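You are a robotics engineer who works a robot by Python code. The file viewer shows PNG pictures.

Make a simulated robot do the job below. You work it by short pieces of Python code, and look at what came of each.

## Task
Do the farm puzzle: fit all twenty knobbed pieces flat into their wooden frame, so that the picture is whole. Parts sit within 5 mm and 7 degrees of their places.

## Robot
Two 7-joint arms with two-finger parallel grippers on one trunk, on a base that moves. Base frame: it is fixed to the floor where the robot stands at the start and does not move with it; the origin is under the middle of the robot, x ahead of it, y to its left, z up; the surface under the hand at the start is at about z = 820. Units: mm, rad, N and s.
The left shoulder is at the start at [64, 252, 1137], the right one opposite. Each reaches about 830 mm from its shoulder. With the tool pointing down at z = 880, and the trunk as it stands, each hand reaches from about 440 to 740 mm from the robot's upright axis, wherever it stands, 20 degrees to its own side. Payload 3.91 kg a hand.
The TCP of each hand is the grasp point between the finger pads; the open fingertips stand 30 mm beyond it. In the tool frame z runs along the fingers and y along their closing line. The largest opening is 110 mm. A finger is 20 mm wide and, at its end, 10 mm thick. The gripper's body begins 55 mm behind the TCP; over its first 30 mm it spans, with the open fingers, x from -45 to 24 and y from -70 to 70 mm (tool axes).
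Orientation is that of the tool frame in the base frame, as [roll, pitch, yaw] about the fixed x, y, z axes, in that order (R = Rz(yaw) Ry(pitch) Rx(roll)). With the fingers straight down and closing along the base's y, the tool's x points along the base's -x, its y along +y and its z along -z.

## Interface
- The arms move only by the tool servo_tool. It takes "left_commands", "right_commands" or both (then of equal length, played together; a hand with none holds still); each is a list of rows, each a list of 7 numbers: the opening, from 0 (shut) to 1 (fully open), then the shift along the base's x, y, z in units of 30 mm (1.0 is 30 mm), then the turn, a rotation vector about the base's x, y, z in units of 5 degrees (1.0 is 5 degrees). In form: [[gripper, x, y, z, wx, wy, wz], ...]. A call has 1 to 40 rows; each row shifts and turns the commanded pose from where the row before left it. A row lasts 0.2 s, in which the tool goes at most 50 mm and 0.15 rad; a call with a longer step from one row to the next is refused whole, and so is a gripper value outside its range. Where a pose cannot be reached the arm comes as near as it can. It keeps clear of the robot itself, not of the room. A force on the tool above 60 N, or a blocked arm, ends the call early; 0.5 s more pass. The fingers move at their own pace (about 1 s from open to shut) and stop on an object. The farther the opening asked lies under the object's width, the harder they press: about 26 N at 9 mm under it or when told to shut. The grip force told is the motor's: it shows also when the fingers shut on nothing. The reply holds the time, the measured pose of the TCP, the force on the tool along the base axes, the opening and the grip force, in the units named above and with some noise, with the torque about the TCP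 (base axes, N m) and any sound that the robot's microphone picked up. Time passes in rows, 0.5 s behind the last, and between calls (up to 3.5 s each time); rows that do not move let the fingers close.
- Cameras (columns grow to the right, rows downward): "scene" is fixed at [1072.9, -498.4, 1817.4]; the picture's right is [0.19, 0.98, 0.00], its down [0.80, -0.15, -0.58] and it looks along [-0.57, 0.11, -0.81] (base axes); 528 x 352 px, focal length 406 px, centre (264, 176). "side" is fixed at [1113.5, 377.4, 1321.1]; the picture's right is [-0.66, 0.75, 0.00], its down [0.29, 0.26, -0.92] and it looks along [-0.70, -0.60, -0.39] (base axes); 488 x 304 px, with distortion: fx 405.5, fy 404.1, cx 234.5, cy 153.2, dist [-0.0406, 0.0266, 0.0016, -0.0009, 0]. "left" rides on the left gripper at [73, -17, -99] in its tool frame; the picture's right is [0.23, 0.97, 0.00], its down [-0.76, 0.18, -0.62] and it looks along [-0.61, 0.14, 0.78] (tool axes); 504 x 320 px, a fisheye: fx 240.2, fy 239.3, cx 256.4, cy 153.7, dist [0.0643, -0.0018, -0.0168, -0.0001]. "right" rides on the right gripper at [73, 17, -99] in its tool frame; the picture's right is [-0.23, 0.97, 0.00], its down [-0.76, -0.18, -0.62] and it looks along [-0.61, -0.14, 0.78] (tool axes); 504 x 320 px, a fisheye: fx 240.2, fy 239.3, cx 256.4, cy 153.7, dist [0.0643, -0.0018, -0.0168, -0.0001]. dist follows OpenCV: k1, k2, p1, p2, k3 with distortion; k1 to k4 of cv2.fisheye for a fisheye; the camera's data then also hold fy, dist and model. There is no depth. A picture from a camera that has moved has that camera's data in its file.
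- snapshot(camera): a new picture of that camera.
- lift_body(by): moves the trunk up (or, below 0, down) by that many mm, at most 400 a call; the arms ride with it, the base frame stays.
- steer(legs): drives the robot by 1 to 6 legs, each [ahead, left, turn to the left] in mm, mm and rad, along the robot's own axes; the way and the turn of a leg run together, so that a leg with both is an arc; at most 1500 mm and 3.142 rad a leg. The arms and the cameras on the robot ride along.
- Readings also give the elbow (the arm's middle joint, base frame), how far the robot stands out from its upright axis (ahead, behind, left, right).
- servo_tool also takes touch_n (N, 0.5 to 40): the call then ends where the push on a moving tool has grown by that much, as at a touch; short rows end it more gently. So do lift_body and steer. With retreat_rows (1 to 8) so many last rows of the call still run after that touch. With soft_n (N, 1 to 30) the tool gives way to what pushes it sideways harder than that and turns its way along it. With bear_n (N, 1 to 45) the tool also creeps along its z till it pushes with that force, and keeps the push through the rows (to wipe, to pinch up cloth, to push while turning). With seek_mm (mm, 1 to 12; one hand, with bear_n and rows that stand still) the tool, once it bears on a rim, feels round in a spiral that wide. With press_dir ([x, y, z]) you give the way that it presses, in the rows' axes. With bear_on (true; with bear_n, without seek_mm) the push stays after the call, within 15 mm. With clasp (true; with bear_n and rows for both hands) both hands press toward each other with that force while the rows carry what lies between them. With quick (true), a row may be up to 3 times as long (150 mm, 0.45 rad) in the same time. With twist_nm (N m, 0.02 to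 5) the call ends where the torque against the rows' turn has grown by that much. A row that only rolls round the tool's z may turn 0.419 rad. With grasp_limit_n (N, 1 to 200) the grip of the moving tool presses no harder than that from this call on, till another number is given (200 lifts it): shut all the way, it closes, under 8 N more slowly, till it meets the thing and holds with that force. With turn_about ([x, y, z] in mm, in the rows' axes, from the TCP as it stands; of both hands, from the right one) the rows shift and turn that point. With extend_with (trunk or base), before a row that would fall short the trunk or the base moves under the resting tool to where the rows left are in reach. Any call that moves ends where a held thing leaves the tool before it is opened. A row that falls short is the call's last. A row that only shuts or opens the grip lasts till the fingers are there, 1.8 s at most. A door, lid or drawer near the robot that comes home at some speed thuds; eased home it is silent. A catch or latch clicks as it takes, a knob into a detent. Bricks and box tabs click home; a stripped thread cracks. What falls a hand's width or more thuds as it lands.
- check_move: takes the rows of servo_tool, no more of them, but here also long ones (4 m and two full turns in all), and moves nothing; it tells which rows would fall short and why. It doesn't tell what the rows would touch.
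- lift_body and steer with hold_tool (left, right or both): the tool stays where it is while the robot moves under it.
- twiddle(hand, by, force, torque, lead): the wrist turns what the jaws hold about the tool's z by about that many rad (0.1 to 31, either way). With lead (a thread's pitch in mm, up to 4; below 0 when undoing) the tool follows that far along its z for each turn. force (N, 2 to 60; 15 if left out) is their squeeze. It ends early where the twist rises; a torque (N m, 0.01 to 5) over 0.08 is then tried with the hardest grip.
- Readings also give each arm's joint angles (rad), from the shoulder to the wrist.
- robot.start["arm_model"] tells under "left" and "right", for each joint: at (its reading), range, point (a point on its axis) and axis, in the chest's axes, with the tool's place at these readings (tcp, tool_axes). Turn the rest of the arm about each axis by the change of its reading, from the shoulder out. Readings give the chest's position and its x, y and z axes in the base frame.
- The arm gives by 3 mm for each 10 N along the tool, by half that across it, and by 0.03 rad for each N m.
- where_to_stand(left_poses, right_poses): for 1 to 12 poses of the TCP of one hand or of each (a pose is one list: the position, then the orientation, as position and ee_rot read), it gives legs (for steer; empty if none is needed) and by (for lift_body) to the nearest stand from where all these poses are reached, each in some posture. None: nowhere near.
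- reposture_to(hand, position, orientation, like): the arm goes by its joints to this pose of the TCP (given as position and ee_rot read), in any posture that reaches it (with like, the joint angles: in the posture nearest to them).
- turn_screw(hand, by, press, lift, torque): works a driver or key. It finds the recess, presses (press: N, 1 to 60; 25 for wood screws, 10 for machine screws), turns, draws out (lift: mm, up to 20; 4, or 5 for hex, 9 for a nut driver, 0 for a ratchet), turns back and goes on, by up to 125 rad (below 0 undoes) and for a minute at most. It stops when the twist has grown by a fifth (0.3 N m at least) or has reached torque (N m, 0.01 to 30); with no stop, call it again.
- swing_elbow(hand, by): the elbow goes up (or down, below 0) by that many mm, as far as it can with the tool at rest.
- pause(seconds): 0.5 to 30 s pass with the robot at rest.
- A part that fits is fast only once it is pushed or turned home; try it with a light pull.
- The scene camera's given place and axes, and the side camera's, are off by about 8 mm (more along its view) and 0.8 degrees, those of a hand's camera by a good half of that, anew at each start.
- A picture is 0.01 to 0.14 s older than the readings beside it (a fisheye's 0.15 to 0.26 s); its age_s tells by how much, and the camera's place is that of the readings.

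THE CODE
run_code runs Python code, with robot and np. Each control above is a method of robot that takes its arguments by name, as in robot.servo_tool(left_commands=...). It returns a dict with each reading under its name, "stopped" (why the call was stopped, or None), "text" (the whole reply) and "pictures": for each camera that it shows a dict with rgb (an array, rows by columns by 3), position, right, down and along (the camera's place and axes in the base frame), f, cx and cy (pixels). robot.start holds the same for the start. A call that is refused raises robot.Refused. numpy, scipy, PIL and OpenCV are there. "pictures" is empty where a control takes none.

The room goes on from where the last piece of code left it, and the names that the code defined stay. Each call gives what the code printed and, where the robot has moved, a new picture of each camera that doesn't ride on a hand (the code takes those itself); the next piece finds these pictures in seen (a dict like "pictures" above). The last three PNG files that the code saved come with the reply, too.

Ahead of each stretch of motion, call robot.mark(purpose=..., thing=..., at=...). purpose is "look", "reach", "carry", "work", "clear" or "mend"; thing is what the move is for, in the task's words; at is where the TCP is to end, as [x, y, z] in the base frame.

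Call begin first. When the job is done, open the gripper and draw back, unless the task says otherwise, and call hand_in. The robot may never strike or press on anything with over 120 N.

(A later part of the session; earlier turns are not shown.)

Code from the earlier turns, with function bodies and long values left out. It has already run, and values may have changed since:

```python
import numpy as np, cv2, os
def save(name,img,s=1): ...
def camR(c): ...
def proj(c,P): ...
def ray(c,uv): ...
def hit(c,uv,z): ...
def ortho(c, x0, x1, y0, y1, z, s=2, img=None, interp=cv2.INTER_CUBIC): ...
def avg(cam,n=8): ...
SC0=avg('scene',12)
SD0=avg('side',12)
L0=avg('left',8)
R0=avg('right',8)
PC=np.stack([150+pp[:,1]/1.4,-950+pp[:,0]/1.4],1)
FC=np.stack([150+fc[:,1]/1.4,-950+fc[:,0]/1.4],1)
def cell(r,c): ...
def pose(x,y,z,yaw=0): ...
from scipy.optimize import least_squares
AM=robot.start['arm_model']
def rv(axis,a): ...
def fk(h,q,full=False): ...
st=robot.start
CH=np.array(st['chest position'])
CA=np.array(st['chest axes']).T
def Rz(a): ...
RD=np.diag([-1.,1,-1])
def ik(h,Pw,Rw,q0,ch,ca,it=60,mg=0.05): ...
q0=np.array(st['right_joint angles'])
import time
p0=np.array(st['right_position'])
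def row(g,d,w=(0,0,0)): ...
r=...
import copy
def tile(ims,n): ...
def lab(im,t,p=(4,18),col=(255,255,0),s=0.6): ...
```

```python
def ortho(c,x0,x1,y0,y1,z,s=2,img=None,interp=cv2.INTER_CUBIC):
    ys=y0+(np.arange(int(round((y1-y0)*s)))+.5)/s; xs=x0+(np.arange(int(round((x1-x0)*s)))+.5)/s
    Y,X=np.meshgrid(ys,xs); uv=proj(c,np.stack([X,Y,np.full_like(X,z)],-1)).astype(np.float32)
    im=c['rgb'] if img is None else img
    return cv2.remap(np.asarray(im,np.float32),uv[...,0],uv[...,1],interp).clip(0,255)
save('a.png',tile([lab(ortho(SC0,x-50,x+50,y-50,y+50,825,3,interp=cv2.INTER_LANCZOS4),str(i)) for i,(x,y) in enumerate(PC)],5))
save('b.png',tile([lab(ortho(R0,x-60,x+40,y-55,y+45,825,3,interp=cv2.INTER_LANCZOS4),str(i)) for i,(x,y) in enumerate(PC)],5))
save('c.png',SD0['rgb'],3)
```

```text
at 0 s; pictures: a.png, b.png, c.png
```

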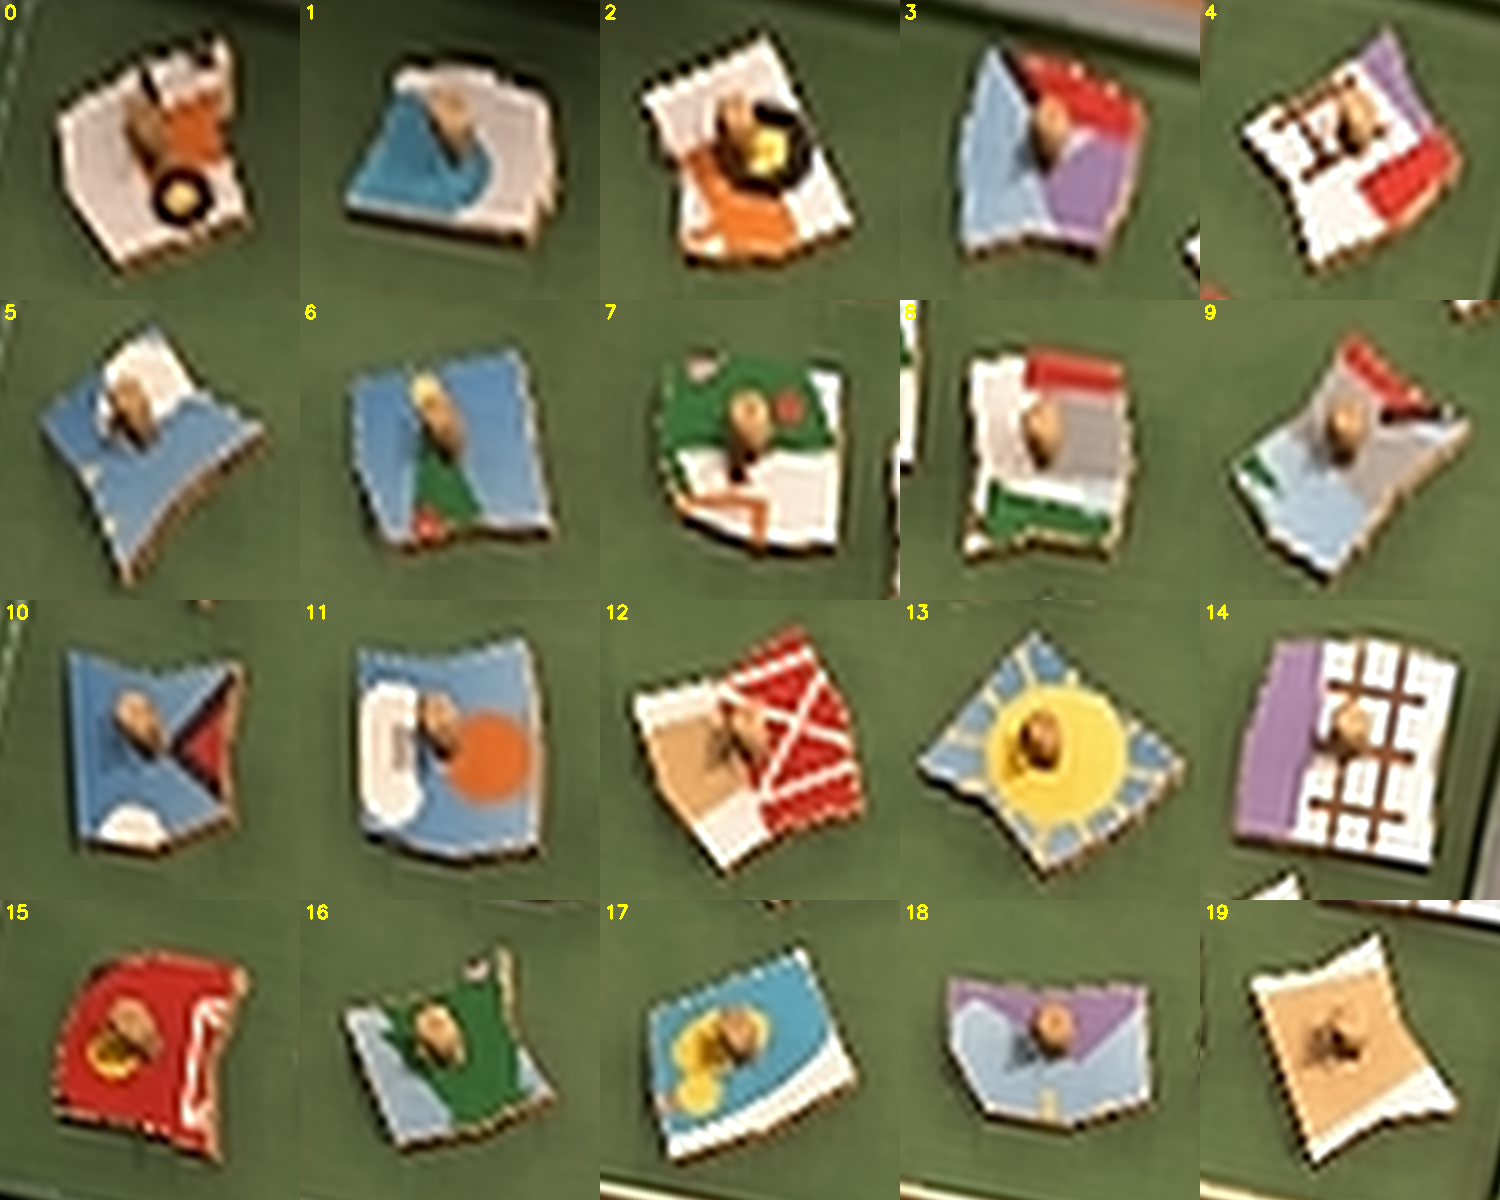

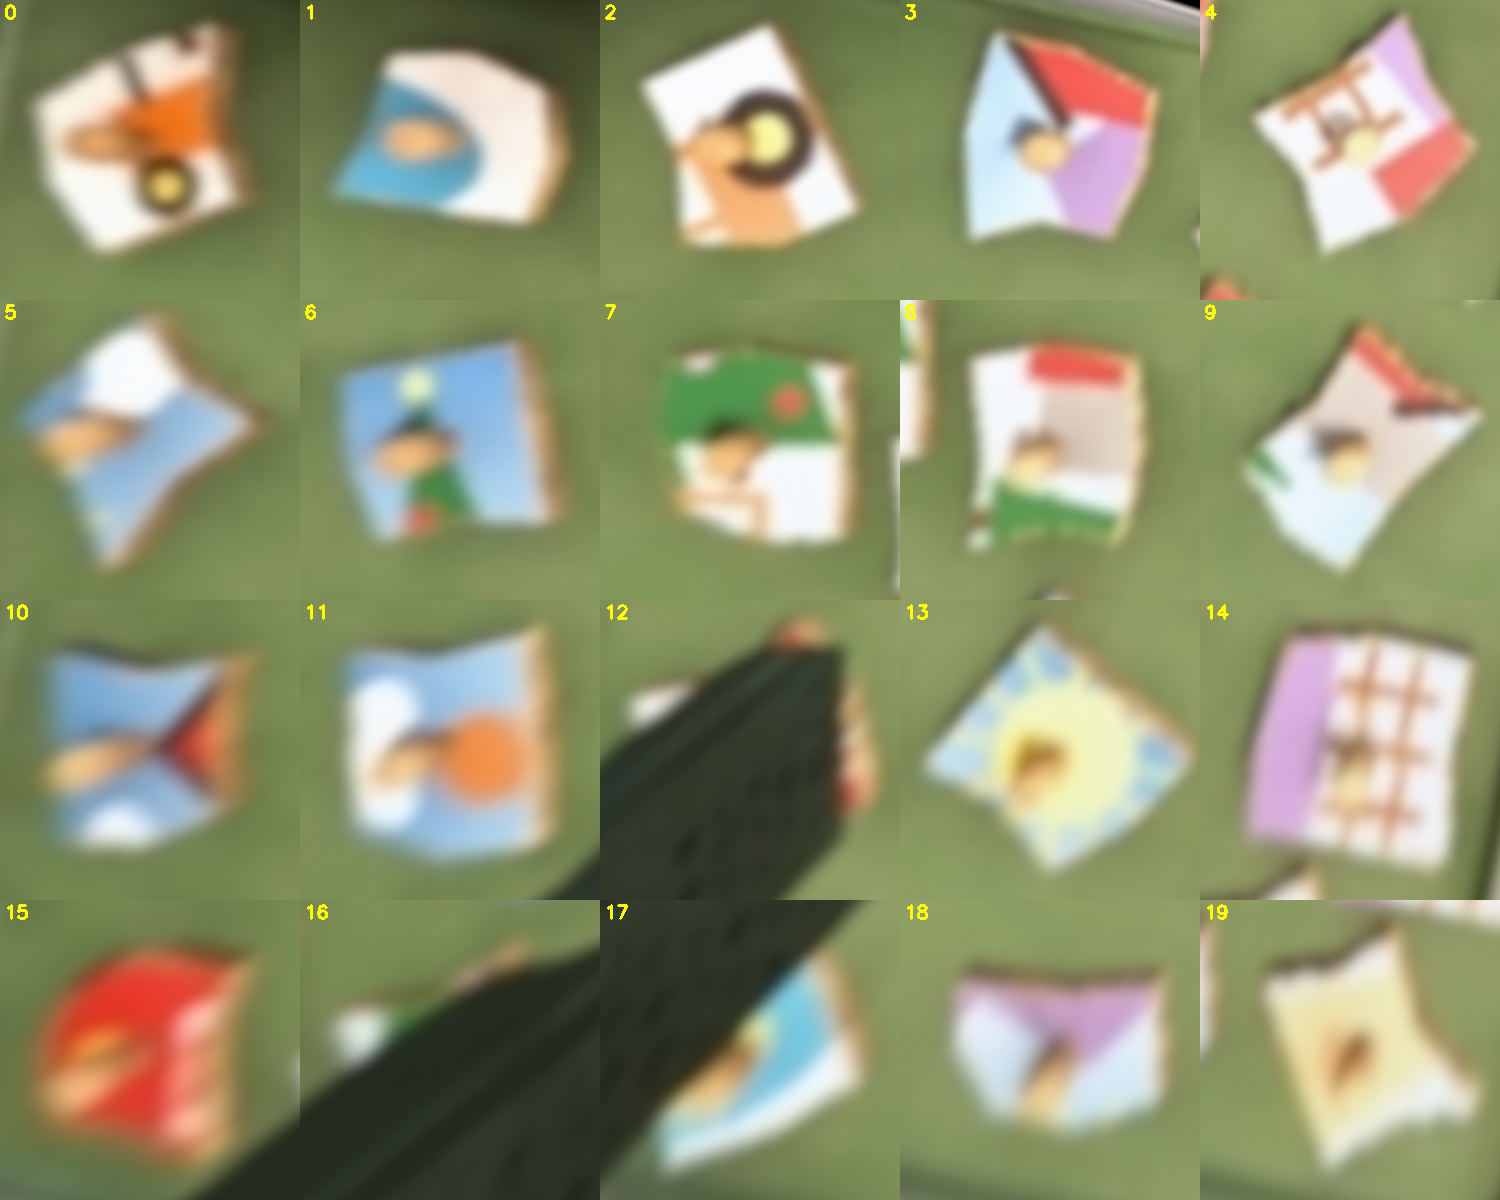

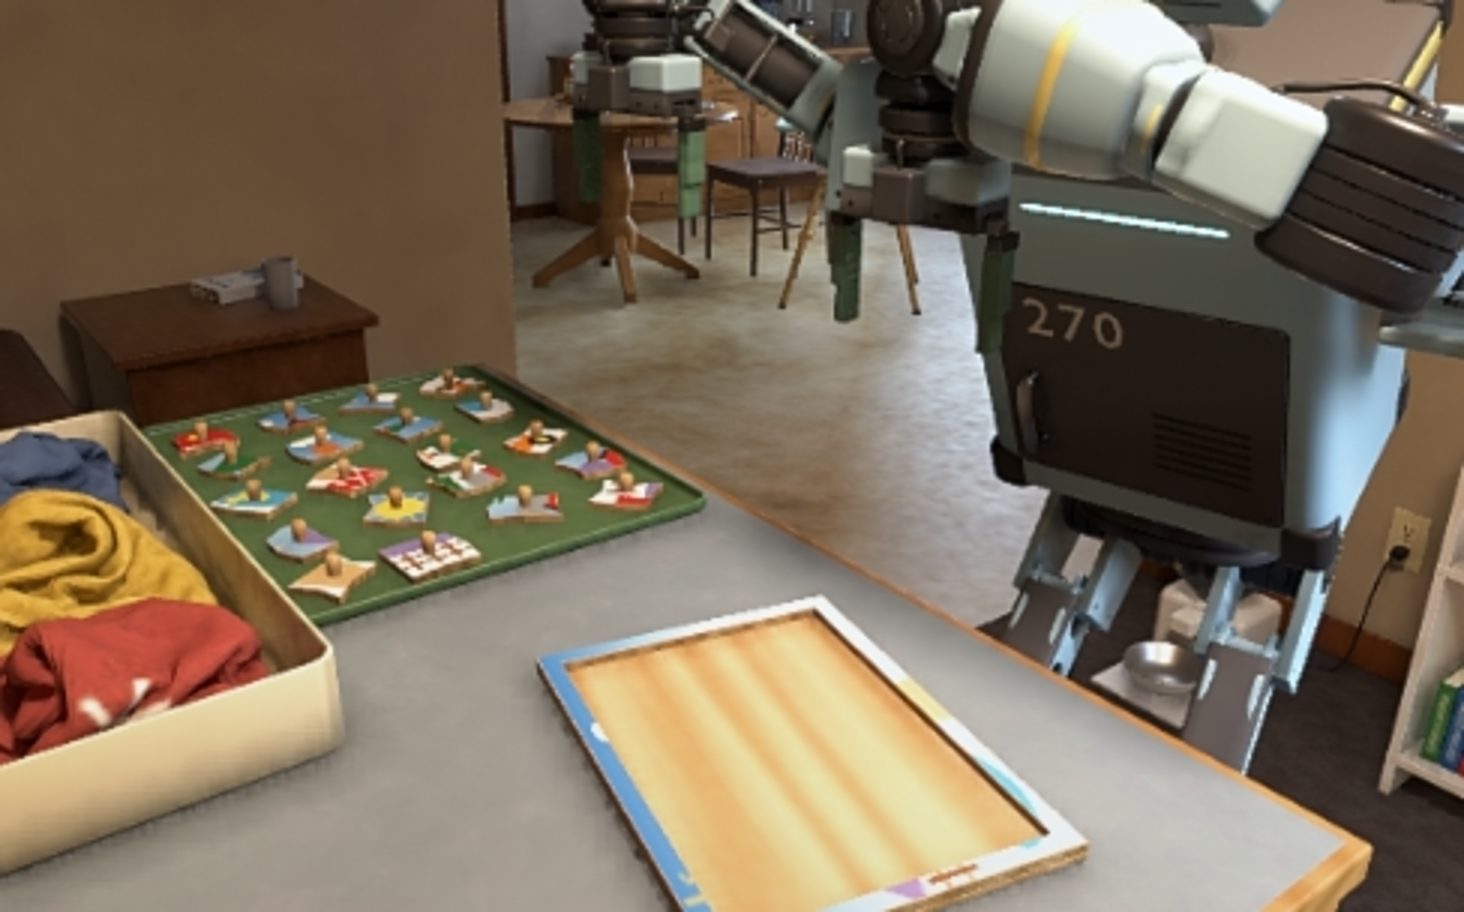

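```python
LAY=[[13,5,10,11,6],[18,3,15,9,16],[14,4,12,8,7],[17,1,19,0,2]]
RC={LAY[r][c]:(r,c) for r in range(4) for c in range(5)}
N=None
H={13:[(1035,633),N,(1188,762),(1120,822),(1043,870),(993,797),(917,765),N],
18:[(1150,1098),(1062,1122),(988,1110),(953,1050),(948,980),(1047,995),(1147,985),N],
5:[(40,420),N,(155,325),(195,392),(265,427),(183,490),(122,582),(92,497)],
10:[(78,848),N,(70,650),(152,675),(238,662),(222,745),(225,818),(157,845)],
11:[(360,838),N,(358,650),(437,660),(523,637),(533,742),(533,845),(447,858)],
6:[(350,380),N,(517,347),N,(547,528),(468,527),(388,543),(358,465)],
3:[(965,252),(960,145),(995,45),(1075,62),(1143,100),(1130,178),(1100,250),(1037,235)],
15:[(55,1108),(62,1035),(100,972),(168,950),(243,972),(207,1062),(218,1160),(140,1122)],
9:[(1468,420),(1392,488),(1328,572),(1272,532),(1232,472),(1305,412),(1350,333),(1402,393)],
16:[(552,1098),(480,1130),(402,1143),N,(345,1012),(428,988),(503,948),(508,1030)],
14:[(1233,835),(1243,735),(1280,642),(1370,638),(1460,660),(1437,760),(1430,862),N],
4:[(1388,27),(1415,100),(1460,163),(1392,222),(1313,268),(1292,190),(1242,130),(1322,88)],
12:[(800,625),(848,710),(863,808),(790,828),(725,868),(665,790),(632,697),(720,672)],
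8:[(1120,360),(1132,455),(1112,552),(1040,535),(965,548),(978,453),(970,358),(1045,350)],
7:[(668,358),(753,352),(838,372),N,(835,545),(755,545),(678,508),(658,435)],
17:[(858,1078),(768,1125),(672,1158),(650,1087),(650,1012),N,(802,948),N],
1:[(398,72),(475,68),(545,100),(553,168),(530,235),N,(346,205),(380,140)],
19:[(1378,935),(1400,1030),(1458,1108),(1380,1120),(1315,1163),N,(1252,985),(1320,970)],
0:[(60,120),(140,72),(222,38),(218,130),(243,215),N,(118,265),(70,200)],
2:[(685,255),(678,170),(643,95),N,(767,35),N,(855,220),(772,253)]}
OBS={}
for i,h in H.items():
    o=[]
    for p in h:
        o.append([np.nan]*2 if p is None else [PC[i][0]-50+(p[1]-300*(i//5))/3, PC[i][1]-50+(p[0]-300*(i%5))/3])
    OBS[i]=np.array(o)
# puzzle coords: X = up in the picture, Y = left in the picture; origin at the centre
def nodes(g):
    W,Hh=g[0],g[1]; k=2; V=np.zeros((5,6,2))
    for r in range(5):
        for c in range(6):
            x=Hh*(.5-r/4); y=W*(.5-c/5)
            if 0<r<4: x+=g[k]; k+=1
            if 0<c<5: y+=g[k]; k+=1
            V[r,c]=x,y
    MH=np.zeros((5,5,2)); MV=np.zeros((4,6,2))
    for r in range(5):
        for c in range(5):
            a,b=V[r,c],V[r,c+1]; m=(a+b)/2
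            if 0<r<4:
                d=(b-a)/np.linalg.norm(b-a); m=m+g[k]*np.array([-d[1],d[0]])+g[k+1]*d; k+=2
            MH[r,c]=m
    for r in range(4):
        for c in range(6):
            a,b=V[r,c],V[r+1,c]; m=(a+b)/2
            if 0<c<5:
                d=(b-a)/np.linalg.norm(b-a); m=m+g[k]*np.array([-d[1],d[0]])+g[k+1]*d; k+=2
            MV[r,c]=m
    return V,MH,MV
NG=2+18+20+62
def cellpoly(nd,r,c):
    V,MH,MV=nd; return np.array([V[r,c],MH[r,c],V[r,c+1],MV[r,c+1],V[r+1,c+1],MH[r+1,c],V[r+1,c],MV[r,c]])
def R2(a): return np.array([[np.cos(a),-np.sin(a)],[np.sin(a),np.cos(a)]])
def C0(i):
    r,c=RC[i]; return np.array([212*(.5-(r+.5)/4),296*(.5-(c+.5)/5)])
def rigid(A,B):
    m=~np.isnan(B[:,0]); A=A[m];B=B[m]; a=A-A.mean(0); b=B-B.mean(0)
    th=np.arctan2((a[:,0]*b[:,1]-a[:,1]*b[:,0]).sum(),(a*b).sum()); return np.r_[B.mean(0)-R2(th)@A.mean(0),th]
def tf(p,A): return np.asarray(A)@R2(p[2]).T+p[:2]
g=np.zeros(NG); g[:2]=296,212
def res(g,ret=False):
    nd=nodes(g); out=[]; ps={}
    for i in range(20):
        A=cellpoly(nd,*RC[i])-C0(i); p=rigid(A,OBS[i]); ps[i]=p; e=tf(p,A)-OBS[i]; out.append(np.nan_to_num(e).ravel())
    return (ps,out) if ret else np.concatenate(out+[g[2:]*0.01])
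G=least_squares(res,g).x; PP,out=res(G,True)
print(G[:2]); print(G[2:40].round(1)); print(G[40:].reshape(-1,2).T.round(1))
for i in range(20): print(i,RC[i],PP[i][:2].round(1),round(np.degrees(PP[i][2])),np.abs(out[i]).max().round(1))
def assemble(get,G,s=4):
    nd=nodes(G); Xs=120-(np.arange(240*s)+.5)/s; Ys=165-(np.arange(330*s)+.5)/s; Y,X=np.meshgrid(Ys,Xs); img=np.zeros(X.shape+(3,),np.float32)
    for i in range(20):
        t=get(i)
        if t is None: continue
        c,p,z=t
        A=cellpoly(nd,*RC[i]); m=np.zeros(X.shape,np.uint8); cv2.fillPoly(m,[np.round(np.stack([(165-A[:,1])*s,(120-A[:,0])*s],1)*8).astype(np.int32)],1,shift=3)
        idx=m>0; Wd=tf(p,np.stack([X[idx],Y[idx]],1)-C0(i)); uv=proj(c,np.c_[Wd,np.full(len(Wd),z)]).astype(np.float32)
        from scipy.ndimage import map_coordinates
        img[idx]=np.stack([map_coordinates(np.asarray(c['rgb'],np.float32)[...,k],[uv[:,1],uv[:,0]],order=3) for k in range(3)],1)
    return img.clip(0,255)
save('a.png',assemble(lambda i:(SC0,PP[i],825),G))
```

```text
[297.05675443 209.271312  ]
[-8.3  2.5 -2.  -3.8 -7.  -5.7  5.3  2.  -4.9 -4.8  4.1 -3.2 -6.4 -7.3
  8.3  3.3 -5.5 -0.3  2.9 -1.3 -1.1  0.5 -3.3 -2.4 -5.2 -4.6 -8.5 -7.8
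  0.4  0.  -3.9  4.1 -6.4 -7.7  2.9 -1.1 -5.1  9.2]
[[ 6.9  6.1  4.4 -2.9  3.6  4.3 -2.9  6.8  5.7  3.3  2.6  5.9 -5.9  3.1
  -5.7  3.3 -6.  -5.6 -4.7  5.3  4.6  6.4  5.4  4.1  3.3 -3.6 -4.5  3.2
   4.3 -6.1 -5.4]
 [ 0.9  0.5 -1.1 -0.3  0.  -0.3 -0.  -0.1 -0.4 -0.6  0.1 -0.1 -0.2  0.5
   0.8  0.3  0.2 -0.1 -0.3  0.4  0.6 -1.5 -0.2 -0.4  0.1 -0.  -0.  -0.3
  -0.6  0.1  0.1]]
0 (3, 3) [ 255.9 -795.1] -158 1.1
1 (3, 1) [ 273.7 -699.4] 172 0.9
2 (3, 4) [ 302.4 -579.4] -64 0.9
3 (1, 1) [ 309.9 -484.6] -103 1.4
4 (2, 1) [ 340.1 -403. ] 122 1.0
5 (0, 1) [ 349.1 -819.4] -140 1.0
6 (0, 4) [ 368.5 -723.2] -170 1.3
7 (2, 4) [ 391.8 -624.1] 179 1.2
8 (2, 3) [ 418.9 -552.1] 85 1.3
9 (1, 3) [ 428.4 -450.6] 47 1.2
10 (0, 2) [ 444.7 -842.1] -87 1.1
11 (0, 3) [ 469.2 -746.8] -88 1.1
12 (2, 2) [ 502.4 -643. ] 111 0.8
13 (0, 0) [ 509.3 -543.4] 139 1.5
14 (2, 0) [ 556.5 -440.9] -99 0.9
15 (1, 2) [ 546.6 -856.1] -99 2.2
16 (1, 4) [ 560.7 -764. ] 23 2.1
17 (3, 0) [ 593.4 -662.9] 23 0.8
18 (1, 0) [ 614.1 -551.5] 3 1.6
19 (3, 2) [ 630.3 -469.1] 109 0.8
at 0 s; pictures: a.png
```

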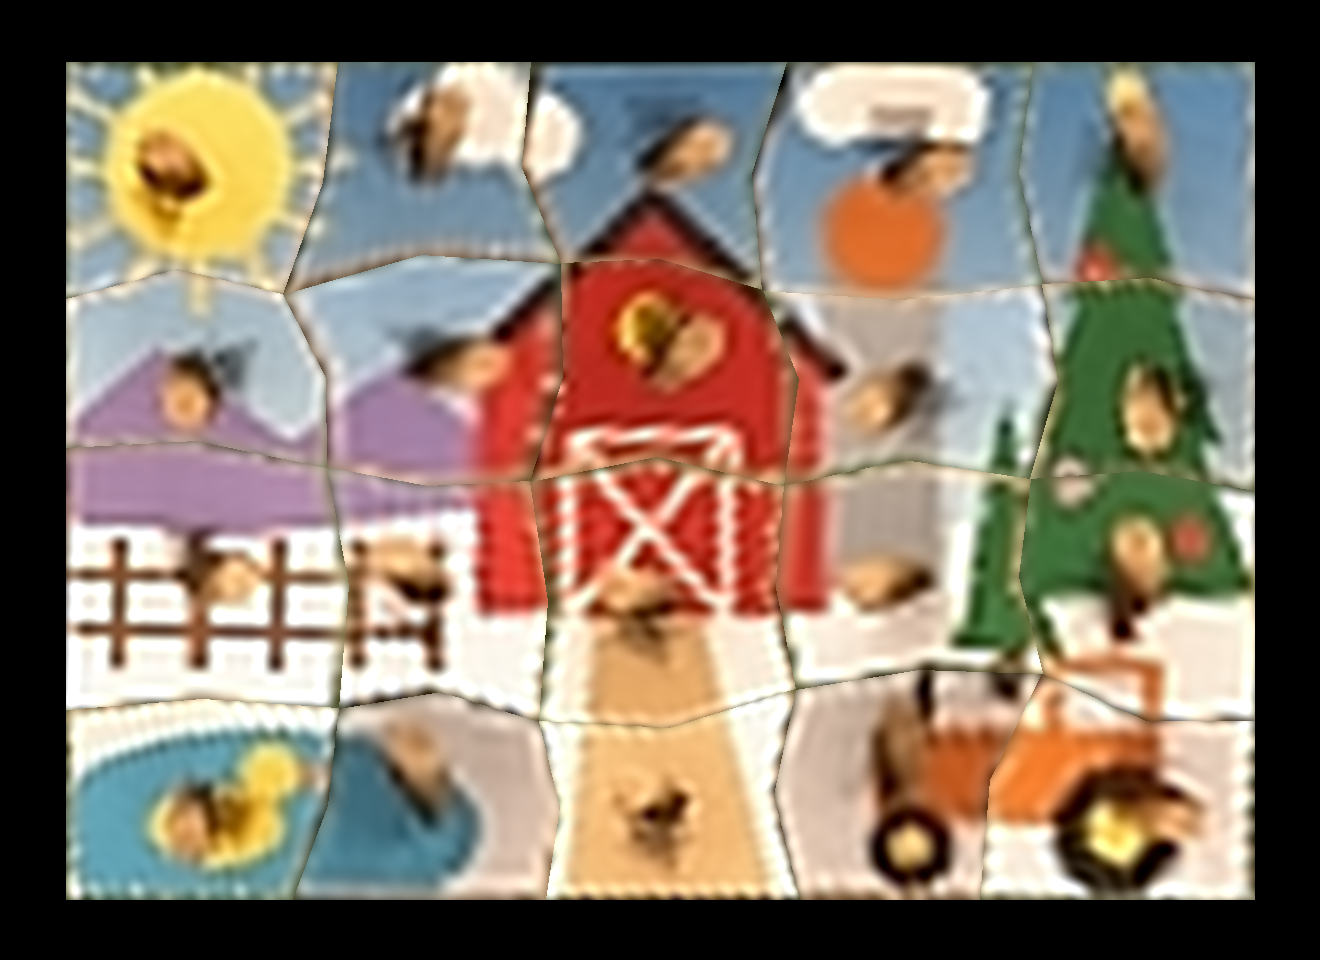

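```python
def zoom(img,u0,u1,v0,v1,s,interp=cv2.INTER_NEAREST): return cv2.resize(np.asarray(img,np.float32)[v0:v1,u0:u1],None,fx=s,fy=s,interpolation=interp).clip(0,255)
save('a.png',np.hstack([zoom(L0['rgb'],0,100,0,160,7),zoom(R0['rgb'],190,290,0,160,7)]))
print(np.std([p['rgb'].astype(float) for p in L0['all']],0).mean(),np.std([p['rgb'].astype(float) for p in R0['all']],0).mean())
print(L0['rgb'][110,162:176,1].round()); print(R0['rgb'][98,333:347,1].round())
print(L0['rgb'][197:212,260,1].round()); print(R0['rgb'][198:213,240,1].round())
save('b.png',ortho(L0,300,800,-600,250,825,1.8))
```

```text
6.411423036433121 5.066857692033619
[ 66.  64.  64.  67.  68.  72.  68.  86. 137. 108.  87. 105. 172. 220.]
[225. 224. 224. 225. 222. 193. 124.  60.  48.  50.  49.  48.  46.  45.]
[224. 220. 204. 157.  94.  48.  31.  31.  32.  31.  30.  28.  28.  28.
  28.]
[143. 155. 167. 178. 188. 196. 203. 209. 215. 220. 225. 226. 214. 175.
 109.]
at 0 s; pictures: a.png, b.png
```

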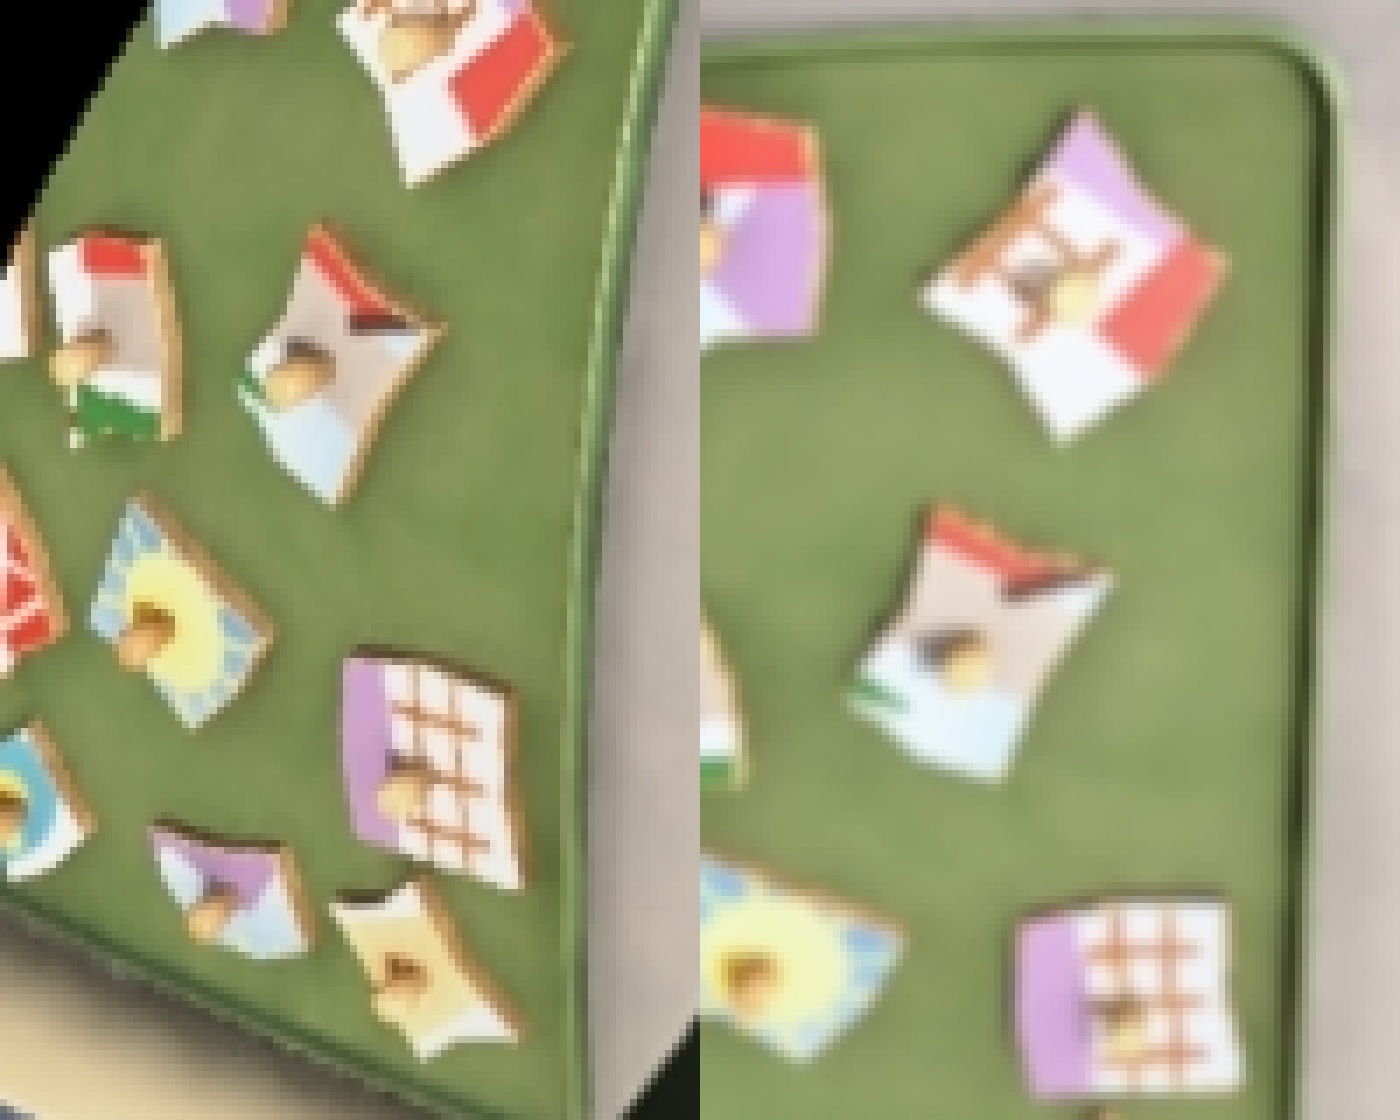

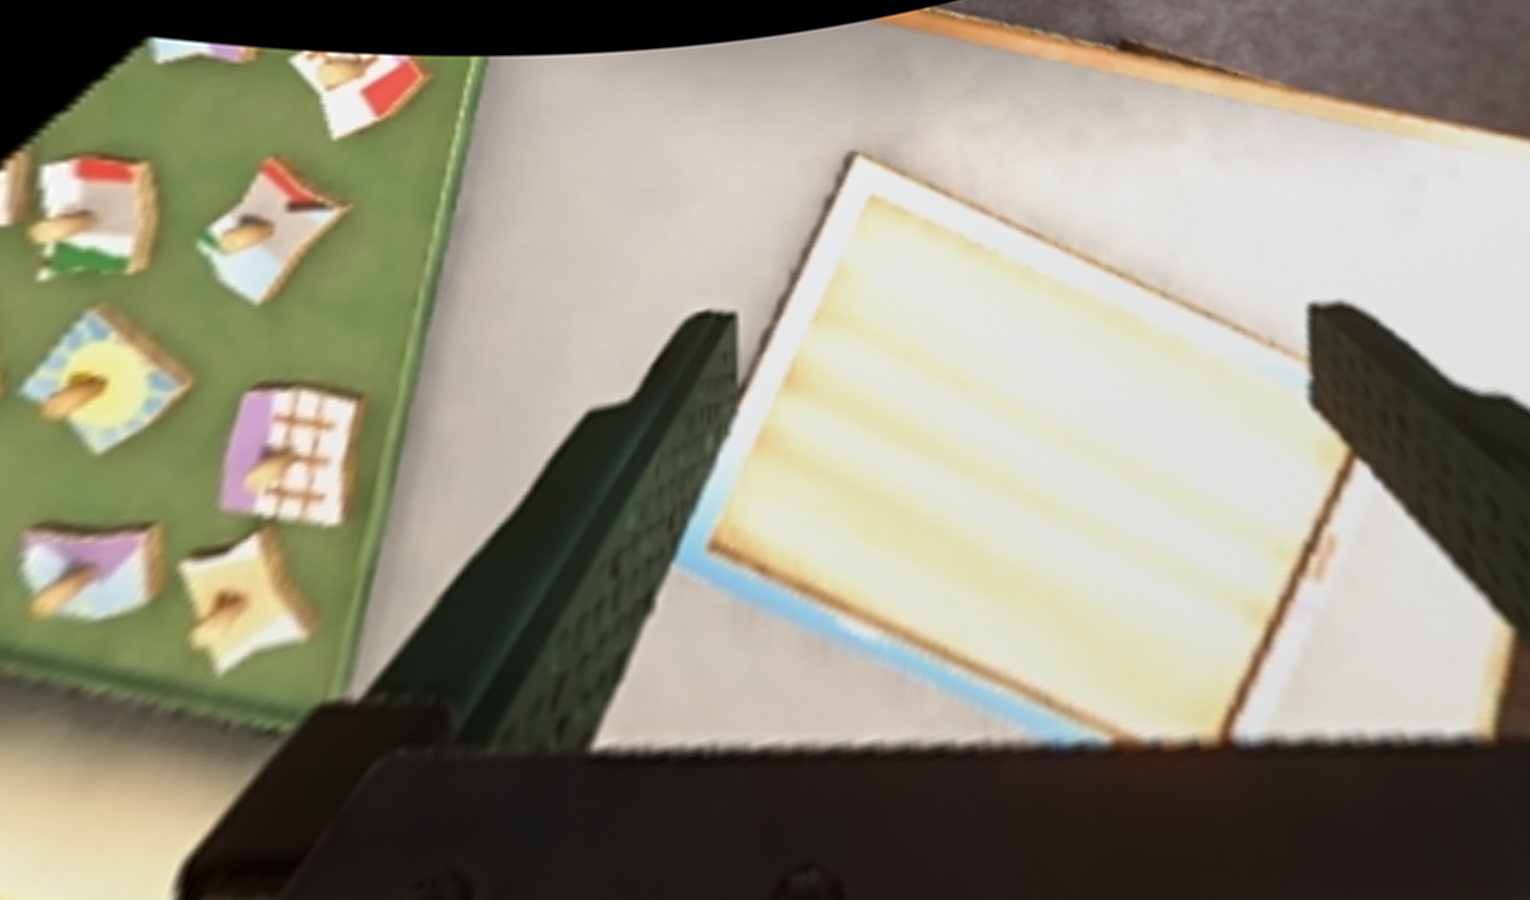

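```python
print([round(p['rgb'].mean(),1) for p in L0['all']],[round(p['rgb'].mean(),1) for p in R0['all']])
L1=avg('left',8); R1=avg('right',8)
print([round(p['rgb'].mean(),1) for p in L1['all']],[round(p['rgb'].mean(),1) for p in R1['all']])
print(np.std([p['rgb'].astype(float) for p in L1['all']],0).mean(),np.std([p['rgb'].astype(float) for p in R1['all']],0).mean())
save('a.png',np.vstack([L1['rgb'],R1['rgb']]),2)
AM['left']['range'][6]=[-20,20]
ql=np.array(st['left_joint angles'])
for dz in (0,):
  for x in range(0,701,50):
    s=''
    for y in range(-400,901,50):
        q,e=ik('left',np.array([x,y,868.]),RD,ql,CH+[0,0,dz],CA,it=80)
        if e<1:
            pts=fk('left',q,True)[2]; el=CH+CA@pts[3]
        s+=('%5.0f'%el[2] if e<1 else '    .')
    print('%4d'%x,s)
print('    ',''.join('%5d'%y for y in range(-400,901,50)))
```

```text
[np.float64(118.2), np.float64(120.6), np.float64(116.4), np.float64(110.7), np.float64(115.0), np.float64(103.9), np.float64(124.7), np.float64(108.3)] [np.float64(113.6), np.float64(105.2), np.float64(113.9), np.float64(116.6), np.float64(110.0), np.float64(111.6), np.float64(111.5), np.float64(99.9)]
[np.float64(125.7), np.float64(107.4), np.float64(108.4), np.float64(109.3), np.float64(124.9), np.float64(105.4), np.float64(110.6), np.float64(116.0)] [np.float64(108.4), np.float64(109.7), np.float64(114.7), np.float64(105.0), np.float64(114.5), np.float64(113.7), np.float64(104.8), np.float64(117.9)]
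7.463593496192581 4.613037045349104
   0     .    .    .    .    .    .    .    .    .    .    .    .    .    .    .    .    .    .    . 1345 1312 1267 1205 1141 1129 1117    .
  50     .    .    .    .    .    .    .    .    .    .    .    .    .    .    .    .    .    .    . 1295 1232 1182 1166 1151 1139 1125    .
 100     .    .    .    .    .    .    . 1085    .    .    .    .    .    .    .    .    .    .    . 1219 1202 1187 1172 1159 1146 1132    .
 150     .    .    .    .    .    . 1092 1085 1077    .    .    .    .    .    .    .    .    . 1220 1211 1199 1187 1175 1162 1149 1135    .
 200     .    .    .    .    . 1090 1088 1081 1073    .    .    .    .    .    .    .    .    . 1202 1198 1191 1182 1172 1160 1148 1132    .
 250     .    .    .    .    . 1089 1084 1079 1072 1066    .    .    .    .    .    .    . 1174 1181 1181 1178 1172 1164 1154 1141 1120    .
 300     .    .    .    .    . 1087 1082 1077 1072 1068 1065    .    .    .    .    . 1138 1152 1160 1163 1162 1158 1152 1142 1129    .    .
 350     .    .    .    .    . 1084 1080 1076 1073 1070 1068 1069 1074 1082 1095 1109 1122 1133 1140 1144 1145 1142 1136 1127 1111    .    .
 400     .    .    .    .    . 1082 1079 1076 1073 1071 1070 1071 1075 1081 1090 1099 1109 1117 1123 1127 1127 1125 1120 1110    .    .    .
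 450     .    .    .    .    . 1083 1080 1077 1074 1072 1071 1073 1076 1080 1086 1092 1099 1105 1109 1112 1112 1109 1104 1097    .    .    .
 500     .    .    .    .    . 1085 1081 1078 1076 1074 1074 1075 1076 1079 1083 1087 1092 1096 1098 1100 1099 1097 1094    .    .    .    .
 550     .    .    .    .    .    . 1085 1081 1079 1077 1077 1077 1078 1079 1082 1084 1087 1089 1091 1092 1092 1092    .    .    .    .    .
 600     .    .    .    .    .    .    . 1087 1083 1081 1080 1079 1080 1080 1082 1083 1085 1086 1088 1089 1096    .    .    .    .    .    .
 650     .    .    .    .    .    .    .    . 1095 1088 1085 1084 1083 1083 1084 1085 1086 1088 1093    .    .    .    .    .    .    .    .
 700     .    .    .    .    .    .    .    .    .    .    .    . 1095 1093 1094    .    .    .    .    .    .    .    .    .    .    .    .
      -400 -350 -300 -250 -200 -150 -100  -50    0   50  100  150  200  250  300  350  400  450  500  550  600  650  700  750  800  850  900
at 0 s; pictures: a.png
```

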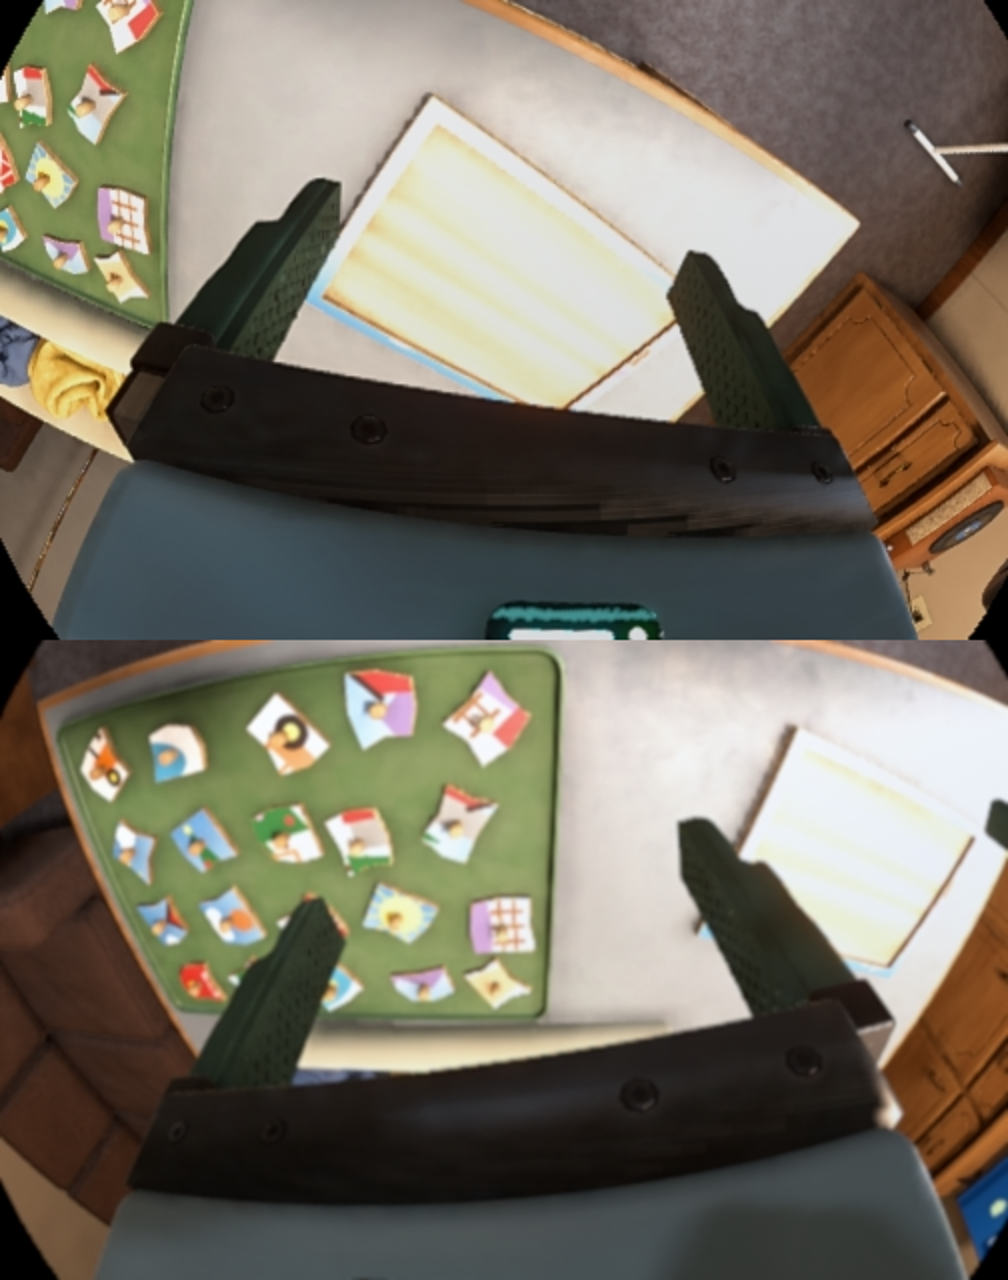

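```python
save('a.png',zoom(SC0['rgb'],270,420,0,170,7,cv2.INTER_CUBIC)**0.75*255**0.25)
save('b.png',zoom(SD0['rgb'],300,488,70,280,6,cv2.INTER_CUBIC)**0.75*255**0.25)
def tri(obs):
    A=np.zeros((3,3)); b=np.zeros(3)
    for c,uv in obs:
        d=ray(c,np.array(uv,float)); M=np.eye(3)-np.outer(d,d); A+=M; b+=M@np.asarray(c['position'])
    P=np.linalg.solve(A,b); return P.round(1),[round(float(np.linalg.norm(proj(c,P)-uv)),1) for c,uv in obs]
f=lambda u,v:np.array([(u+.5)/3-.5,(v+.5)/3-.5])
print('torso corner',tri([(SC0,f(905,270)),(SD0,f(1008,470))]))
print('270',tri([(SC0,f(1042,183)),(SD0,f(1072,324))]))
print('handle',tri([(SC0,f(980,238)),(SD0,f(1027,410))]))
print('box corner L',tri([(SC0,f(1008,860)),(SD0,f(332,652))]))
print('box corner R',tri([(SC0,f(268,846)),(SD0,f(115,413))]))
print('table corner',tri([(SC0,f(1417,468)),(SD0,f(1370,847))]))
print('frame corner',tri([(SC0,f(1026,511)),(SD0,f(821,597))]))
```

```text
torso corner (array([   9.4, -156.3,  810.9]), [0.2, 0.2])
270 (array([ 124.2,  -55.8, 1015.8]), [0.9, 1.0])
handle (array([  91.9, -101.5,  918. ]), [0.7, 0.8])
box corner L (array([ 757.9, -265. ,  888.9]), [2.2, 2.6])
box corner R (array([ 637.3, -839.1,  885.3]), [0.9, 0.7])
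table corner (array([408.4, 299.3, 816.5]), [1.0, 1.8])
frame corner (array([ 392.6, -126.2,  828.2]), [1.0, 1.3])
at 0 s; pictures: a.png, b.png
```

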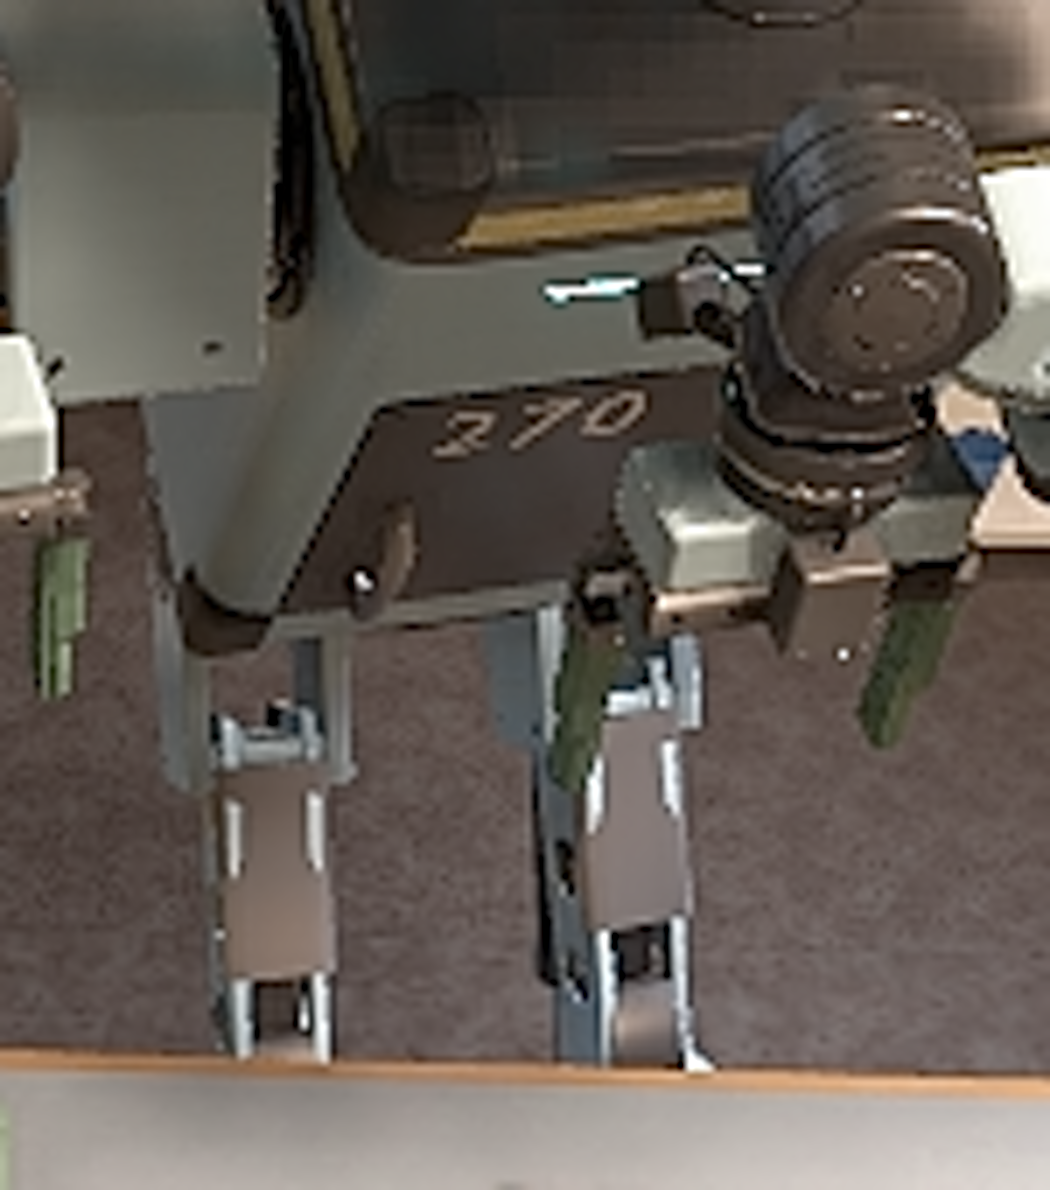

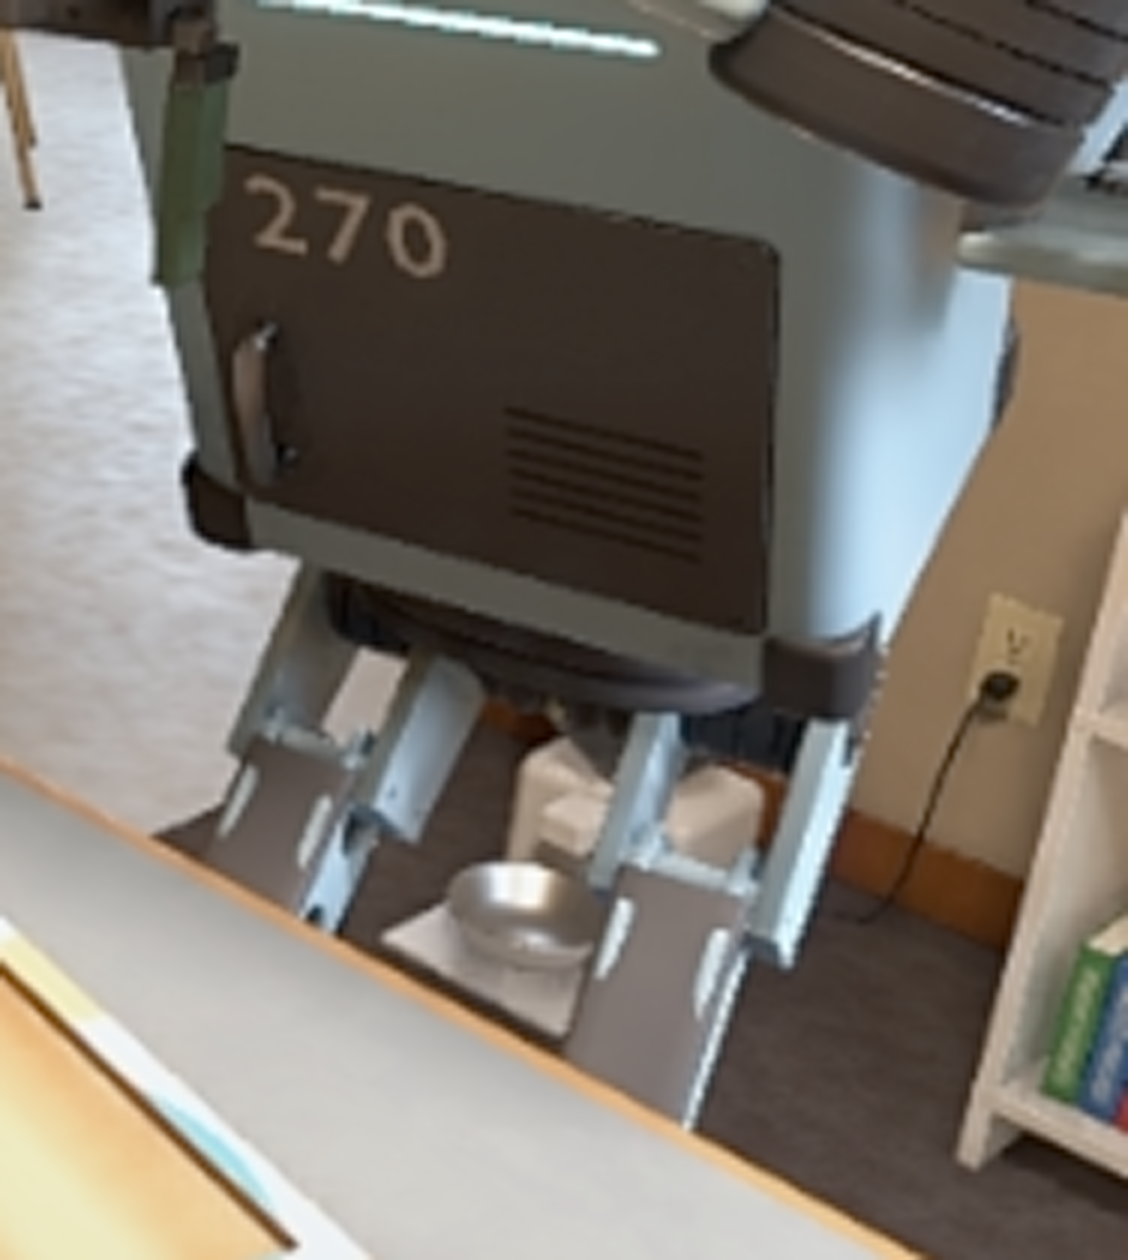

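```python
FR=np.r_[FC.mean(0),np.arctan2(*(FC[2]-FC[1]+FC[3]-FC[0])[::-1])]; print(FR,np.degrees(FR[2]))
def centroid(A):
    B=np.roll(A,-1,0); cr=A[:,0]*B[:,1]-A[:,1]*B[:,0]; return ((A+B)*cr[:,None]).sum(0)/(3*cr.sum())
nd=nodes(G); KN={i:centroid(cellpoly(nd,*RC[i]))-C0(i) for i in range(20)}
pick={i:tf(PP[i],KN[i]) for i in range(20)}; plc={i:tf(FR,KN[i]+C0(i)) for i in range(20)}
def edge_d(p): return (349+0.229*p[1]-p[0])*0.975
import itertools,functools
def solve(rin,rout,dmin):
    cands=[np.array([x,y],float) for x in range(40,330,10) for y in range(-560,0,10) if edge_d((x,y))>dmin]
    sets={}
    for s in cands:
        ok=frozenset(i for i in range(20) if all(rin<np.linalg.norm(p-s)<rout for p in (pick[i],plc[i])))
        sets.setdefault(ok,[]).append(s)
    keys=[k for k in sets if not any(k<o for o in sets)]
    for name,(fr,fc_) in {'TL':(0,0),'TR':(0,1),'BL':(1,0),'BR':(1,1)}.items():
        L=[[LAY[3-r if fr else r][4-c if fc_ else c] for c in range(5)] for r in range(4)]
        front={(0,0,0,0):[]}; done=None
        for n in range(8):
            nf={}
            for stt,path in front.items():
                for k in keys:
                    s=list(stt); seq=[]; ch=True
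                    while ch:
                        ch=False
                        for r in range(4):
                            while s[r]<5 and (r==0 or s[r-1]>s[r]) and L[r][s[r]] in k: seq.append(L[r][s[r]]); s[r]+=1; ch=True
                    if seq: nf.setdefault(tuple(s),path+[(np.mean(sets[k],0).round().tolist(),seq)])
            front=nf
            if (5,5,5,5) in nf: done=nf[(5,5,5,5)]; break
        print(name,done)
for a in ((290,615,20),(245,600,20),(280,630,10)): print(a); solve(*a)
```

```text
[ 5.73928571e+02 -3.17857143e+01 -4.53025854e-01] -25.956469426956915
(290, 615, 20)
TL [([150.0, -240.0], [13, 5, 18, 3, 14, 17]), ([140.0, -405.0], [10, 11, 6, 15, 9, 16]), ([83.0, -270.0], [4, 12, 8, 7, 1, 19, 0, 2])]
TR [([140.0, -405.0], [6, 11, 10, 16, 9, 15, 7, 8, 12]), ([150.0, -240.0], [5, 13, 3, 18, 2, 0, 19]), ([83.0, -270.0], [4, 1]), ([150.0, -240.0], [14, 17])]
BL [([150.0, -240.0], [17, 1, 19, 0, 2, 14, 18, 13]), ([83.0, -270.0], [4, 12, 8, 7, 3]), ([140.0, -405.0], [15, 9, 16]), ([190.0, -287.0], [5, 10, 11, 6])]
BR [([83.0, -270.0], [2, 0, 19, 1, 7, 8, 12, 4]), ([140.0, -405.0], [16, 9, 15, 6, 11, 10]), ([150.0, -240.0], [17, 14, 3, 18, 5, 13])]
(245, 600, 20)
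TL [([207.0, -248.0], [13, 5, 18, 3, 14, 17]), ([200.0, -370.0], [10, 11, 6, 15, 9, 16]), ([120.0, -300.0], [4, 12, 8, 7, 1, 19, 0, 2])]
TR [([200.0, -370.0], [6, 11, 10, 5, 16, 9, 15, 7, 8, 12]), ([120.0, -300.0], [3, 4, 2, 0, 19, 1]), ([207.0, -248.0], [13, 18, 14, 17])]
BL [([120.0, -300.0], [17, 1, 19, 0, 2]), ([170.0, -225.0], [14, 4, 12, 8, 7, 18, 3, 13]), ([200.0, -370.0], [15, 9, 16, 5, 10, 11, 6])]
BR [([120.0, -300.0], [2, 0, 19, 1, 17, 7, 8, 12, 4]), ([200.0, -370.0], [16, 9, 15, 6, 11, 10]), ([207.0, -248.0], [14, 3, 18, 5, 13])]
(280, 630, 10)
TL [([164.0, -231.0], [13, 5, 18, 3, 14, 17]), ([165.0, -355.0], [10, 11, 6, 15, 9, 16]), ([110.0, -240.0], [4, 12, 8, 7, 1, 19, 0, 2])]
TR [([165.0, -355.0], [6, 11, 10, 5, 16, 9, 15, 7, 8, 12]), ([110.0, -240.0], [3, 4, 2, 0, 19, 1]), ([164.0, -231.0], [13, 18, 14, 17])]
BL [([164.0, -231.0], [17, 1, 19, 0, 2, 14, 18, 13]), ([110.0, -240.0], [4, 12, 8, 7, 3, 5]), ([165.0, -355.0], [15, 9, 16, 10, 11, 6])]
BR [([110.0, -240.0], [2, 0, 19, 1, 7, 8, 12, 4]), ([165.0, -355.0], [17, 14, 16, 9, 15, 6, 11, 10]), ([164.0, -231.0], [3, 18, 5, 13])]
at 0 s; pictures: none, as the robot has not moved
```

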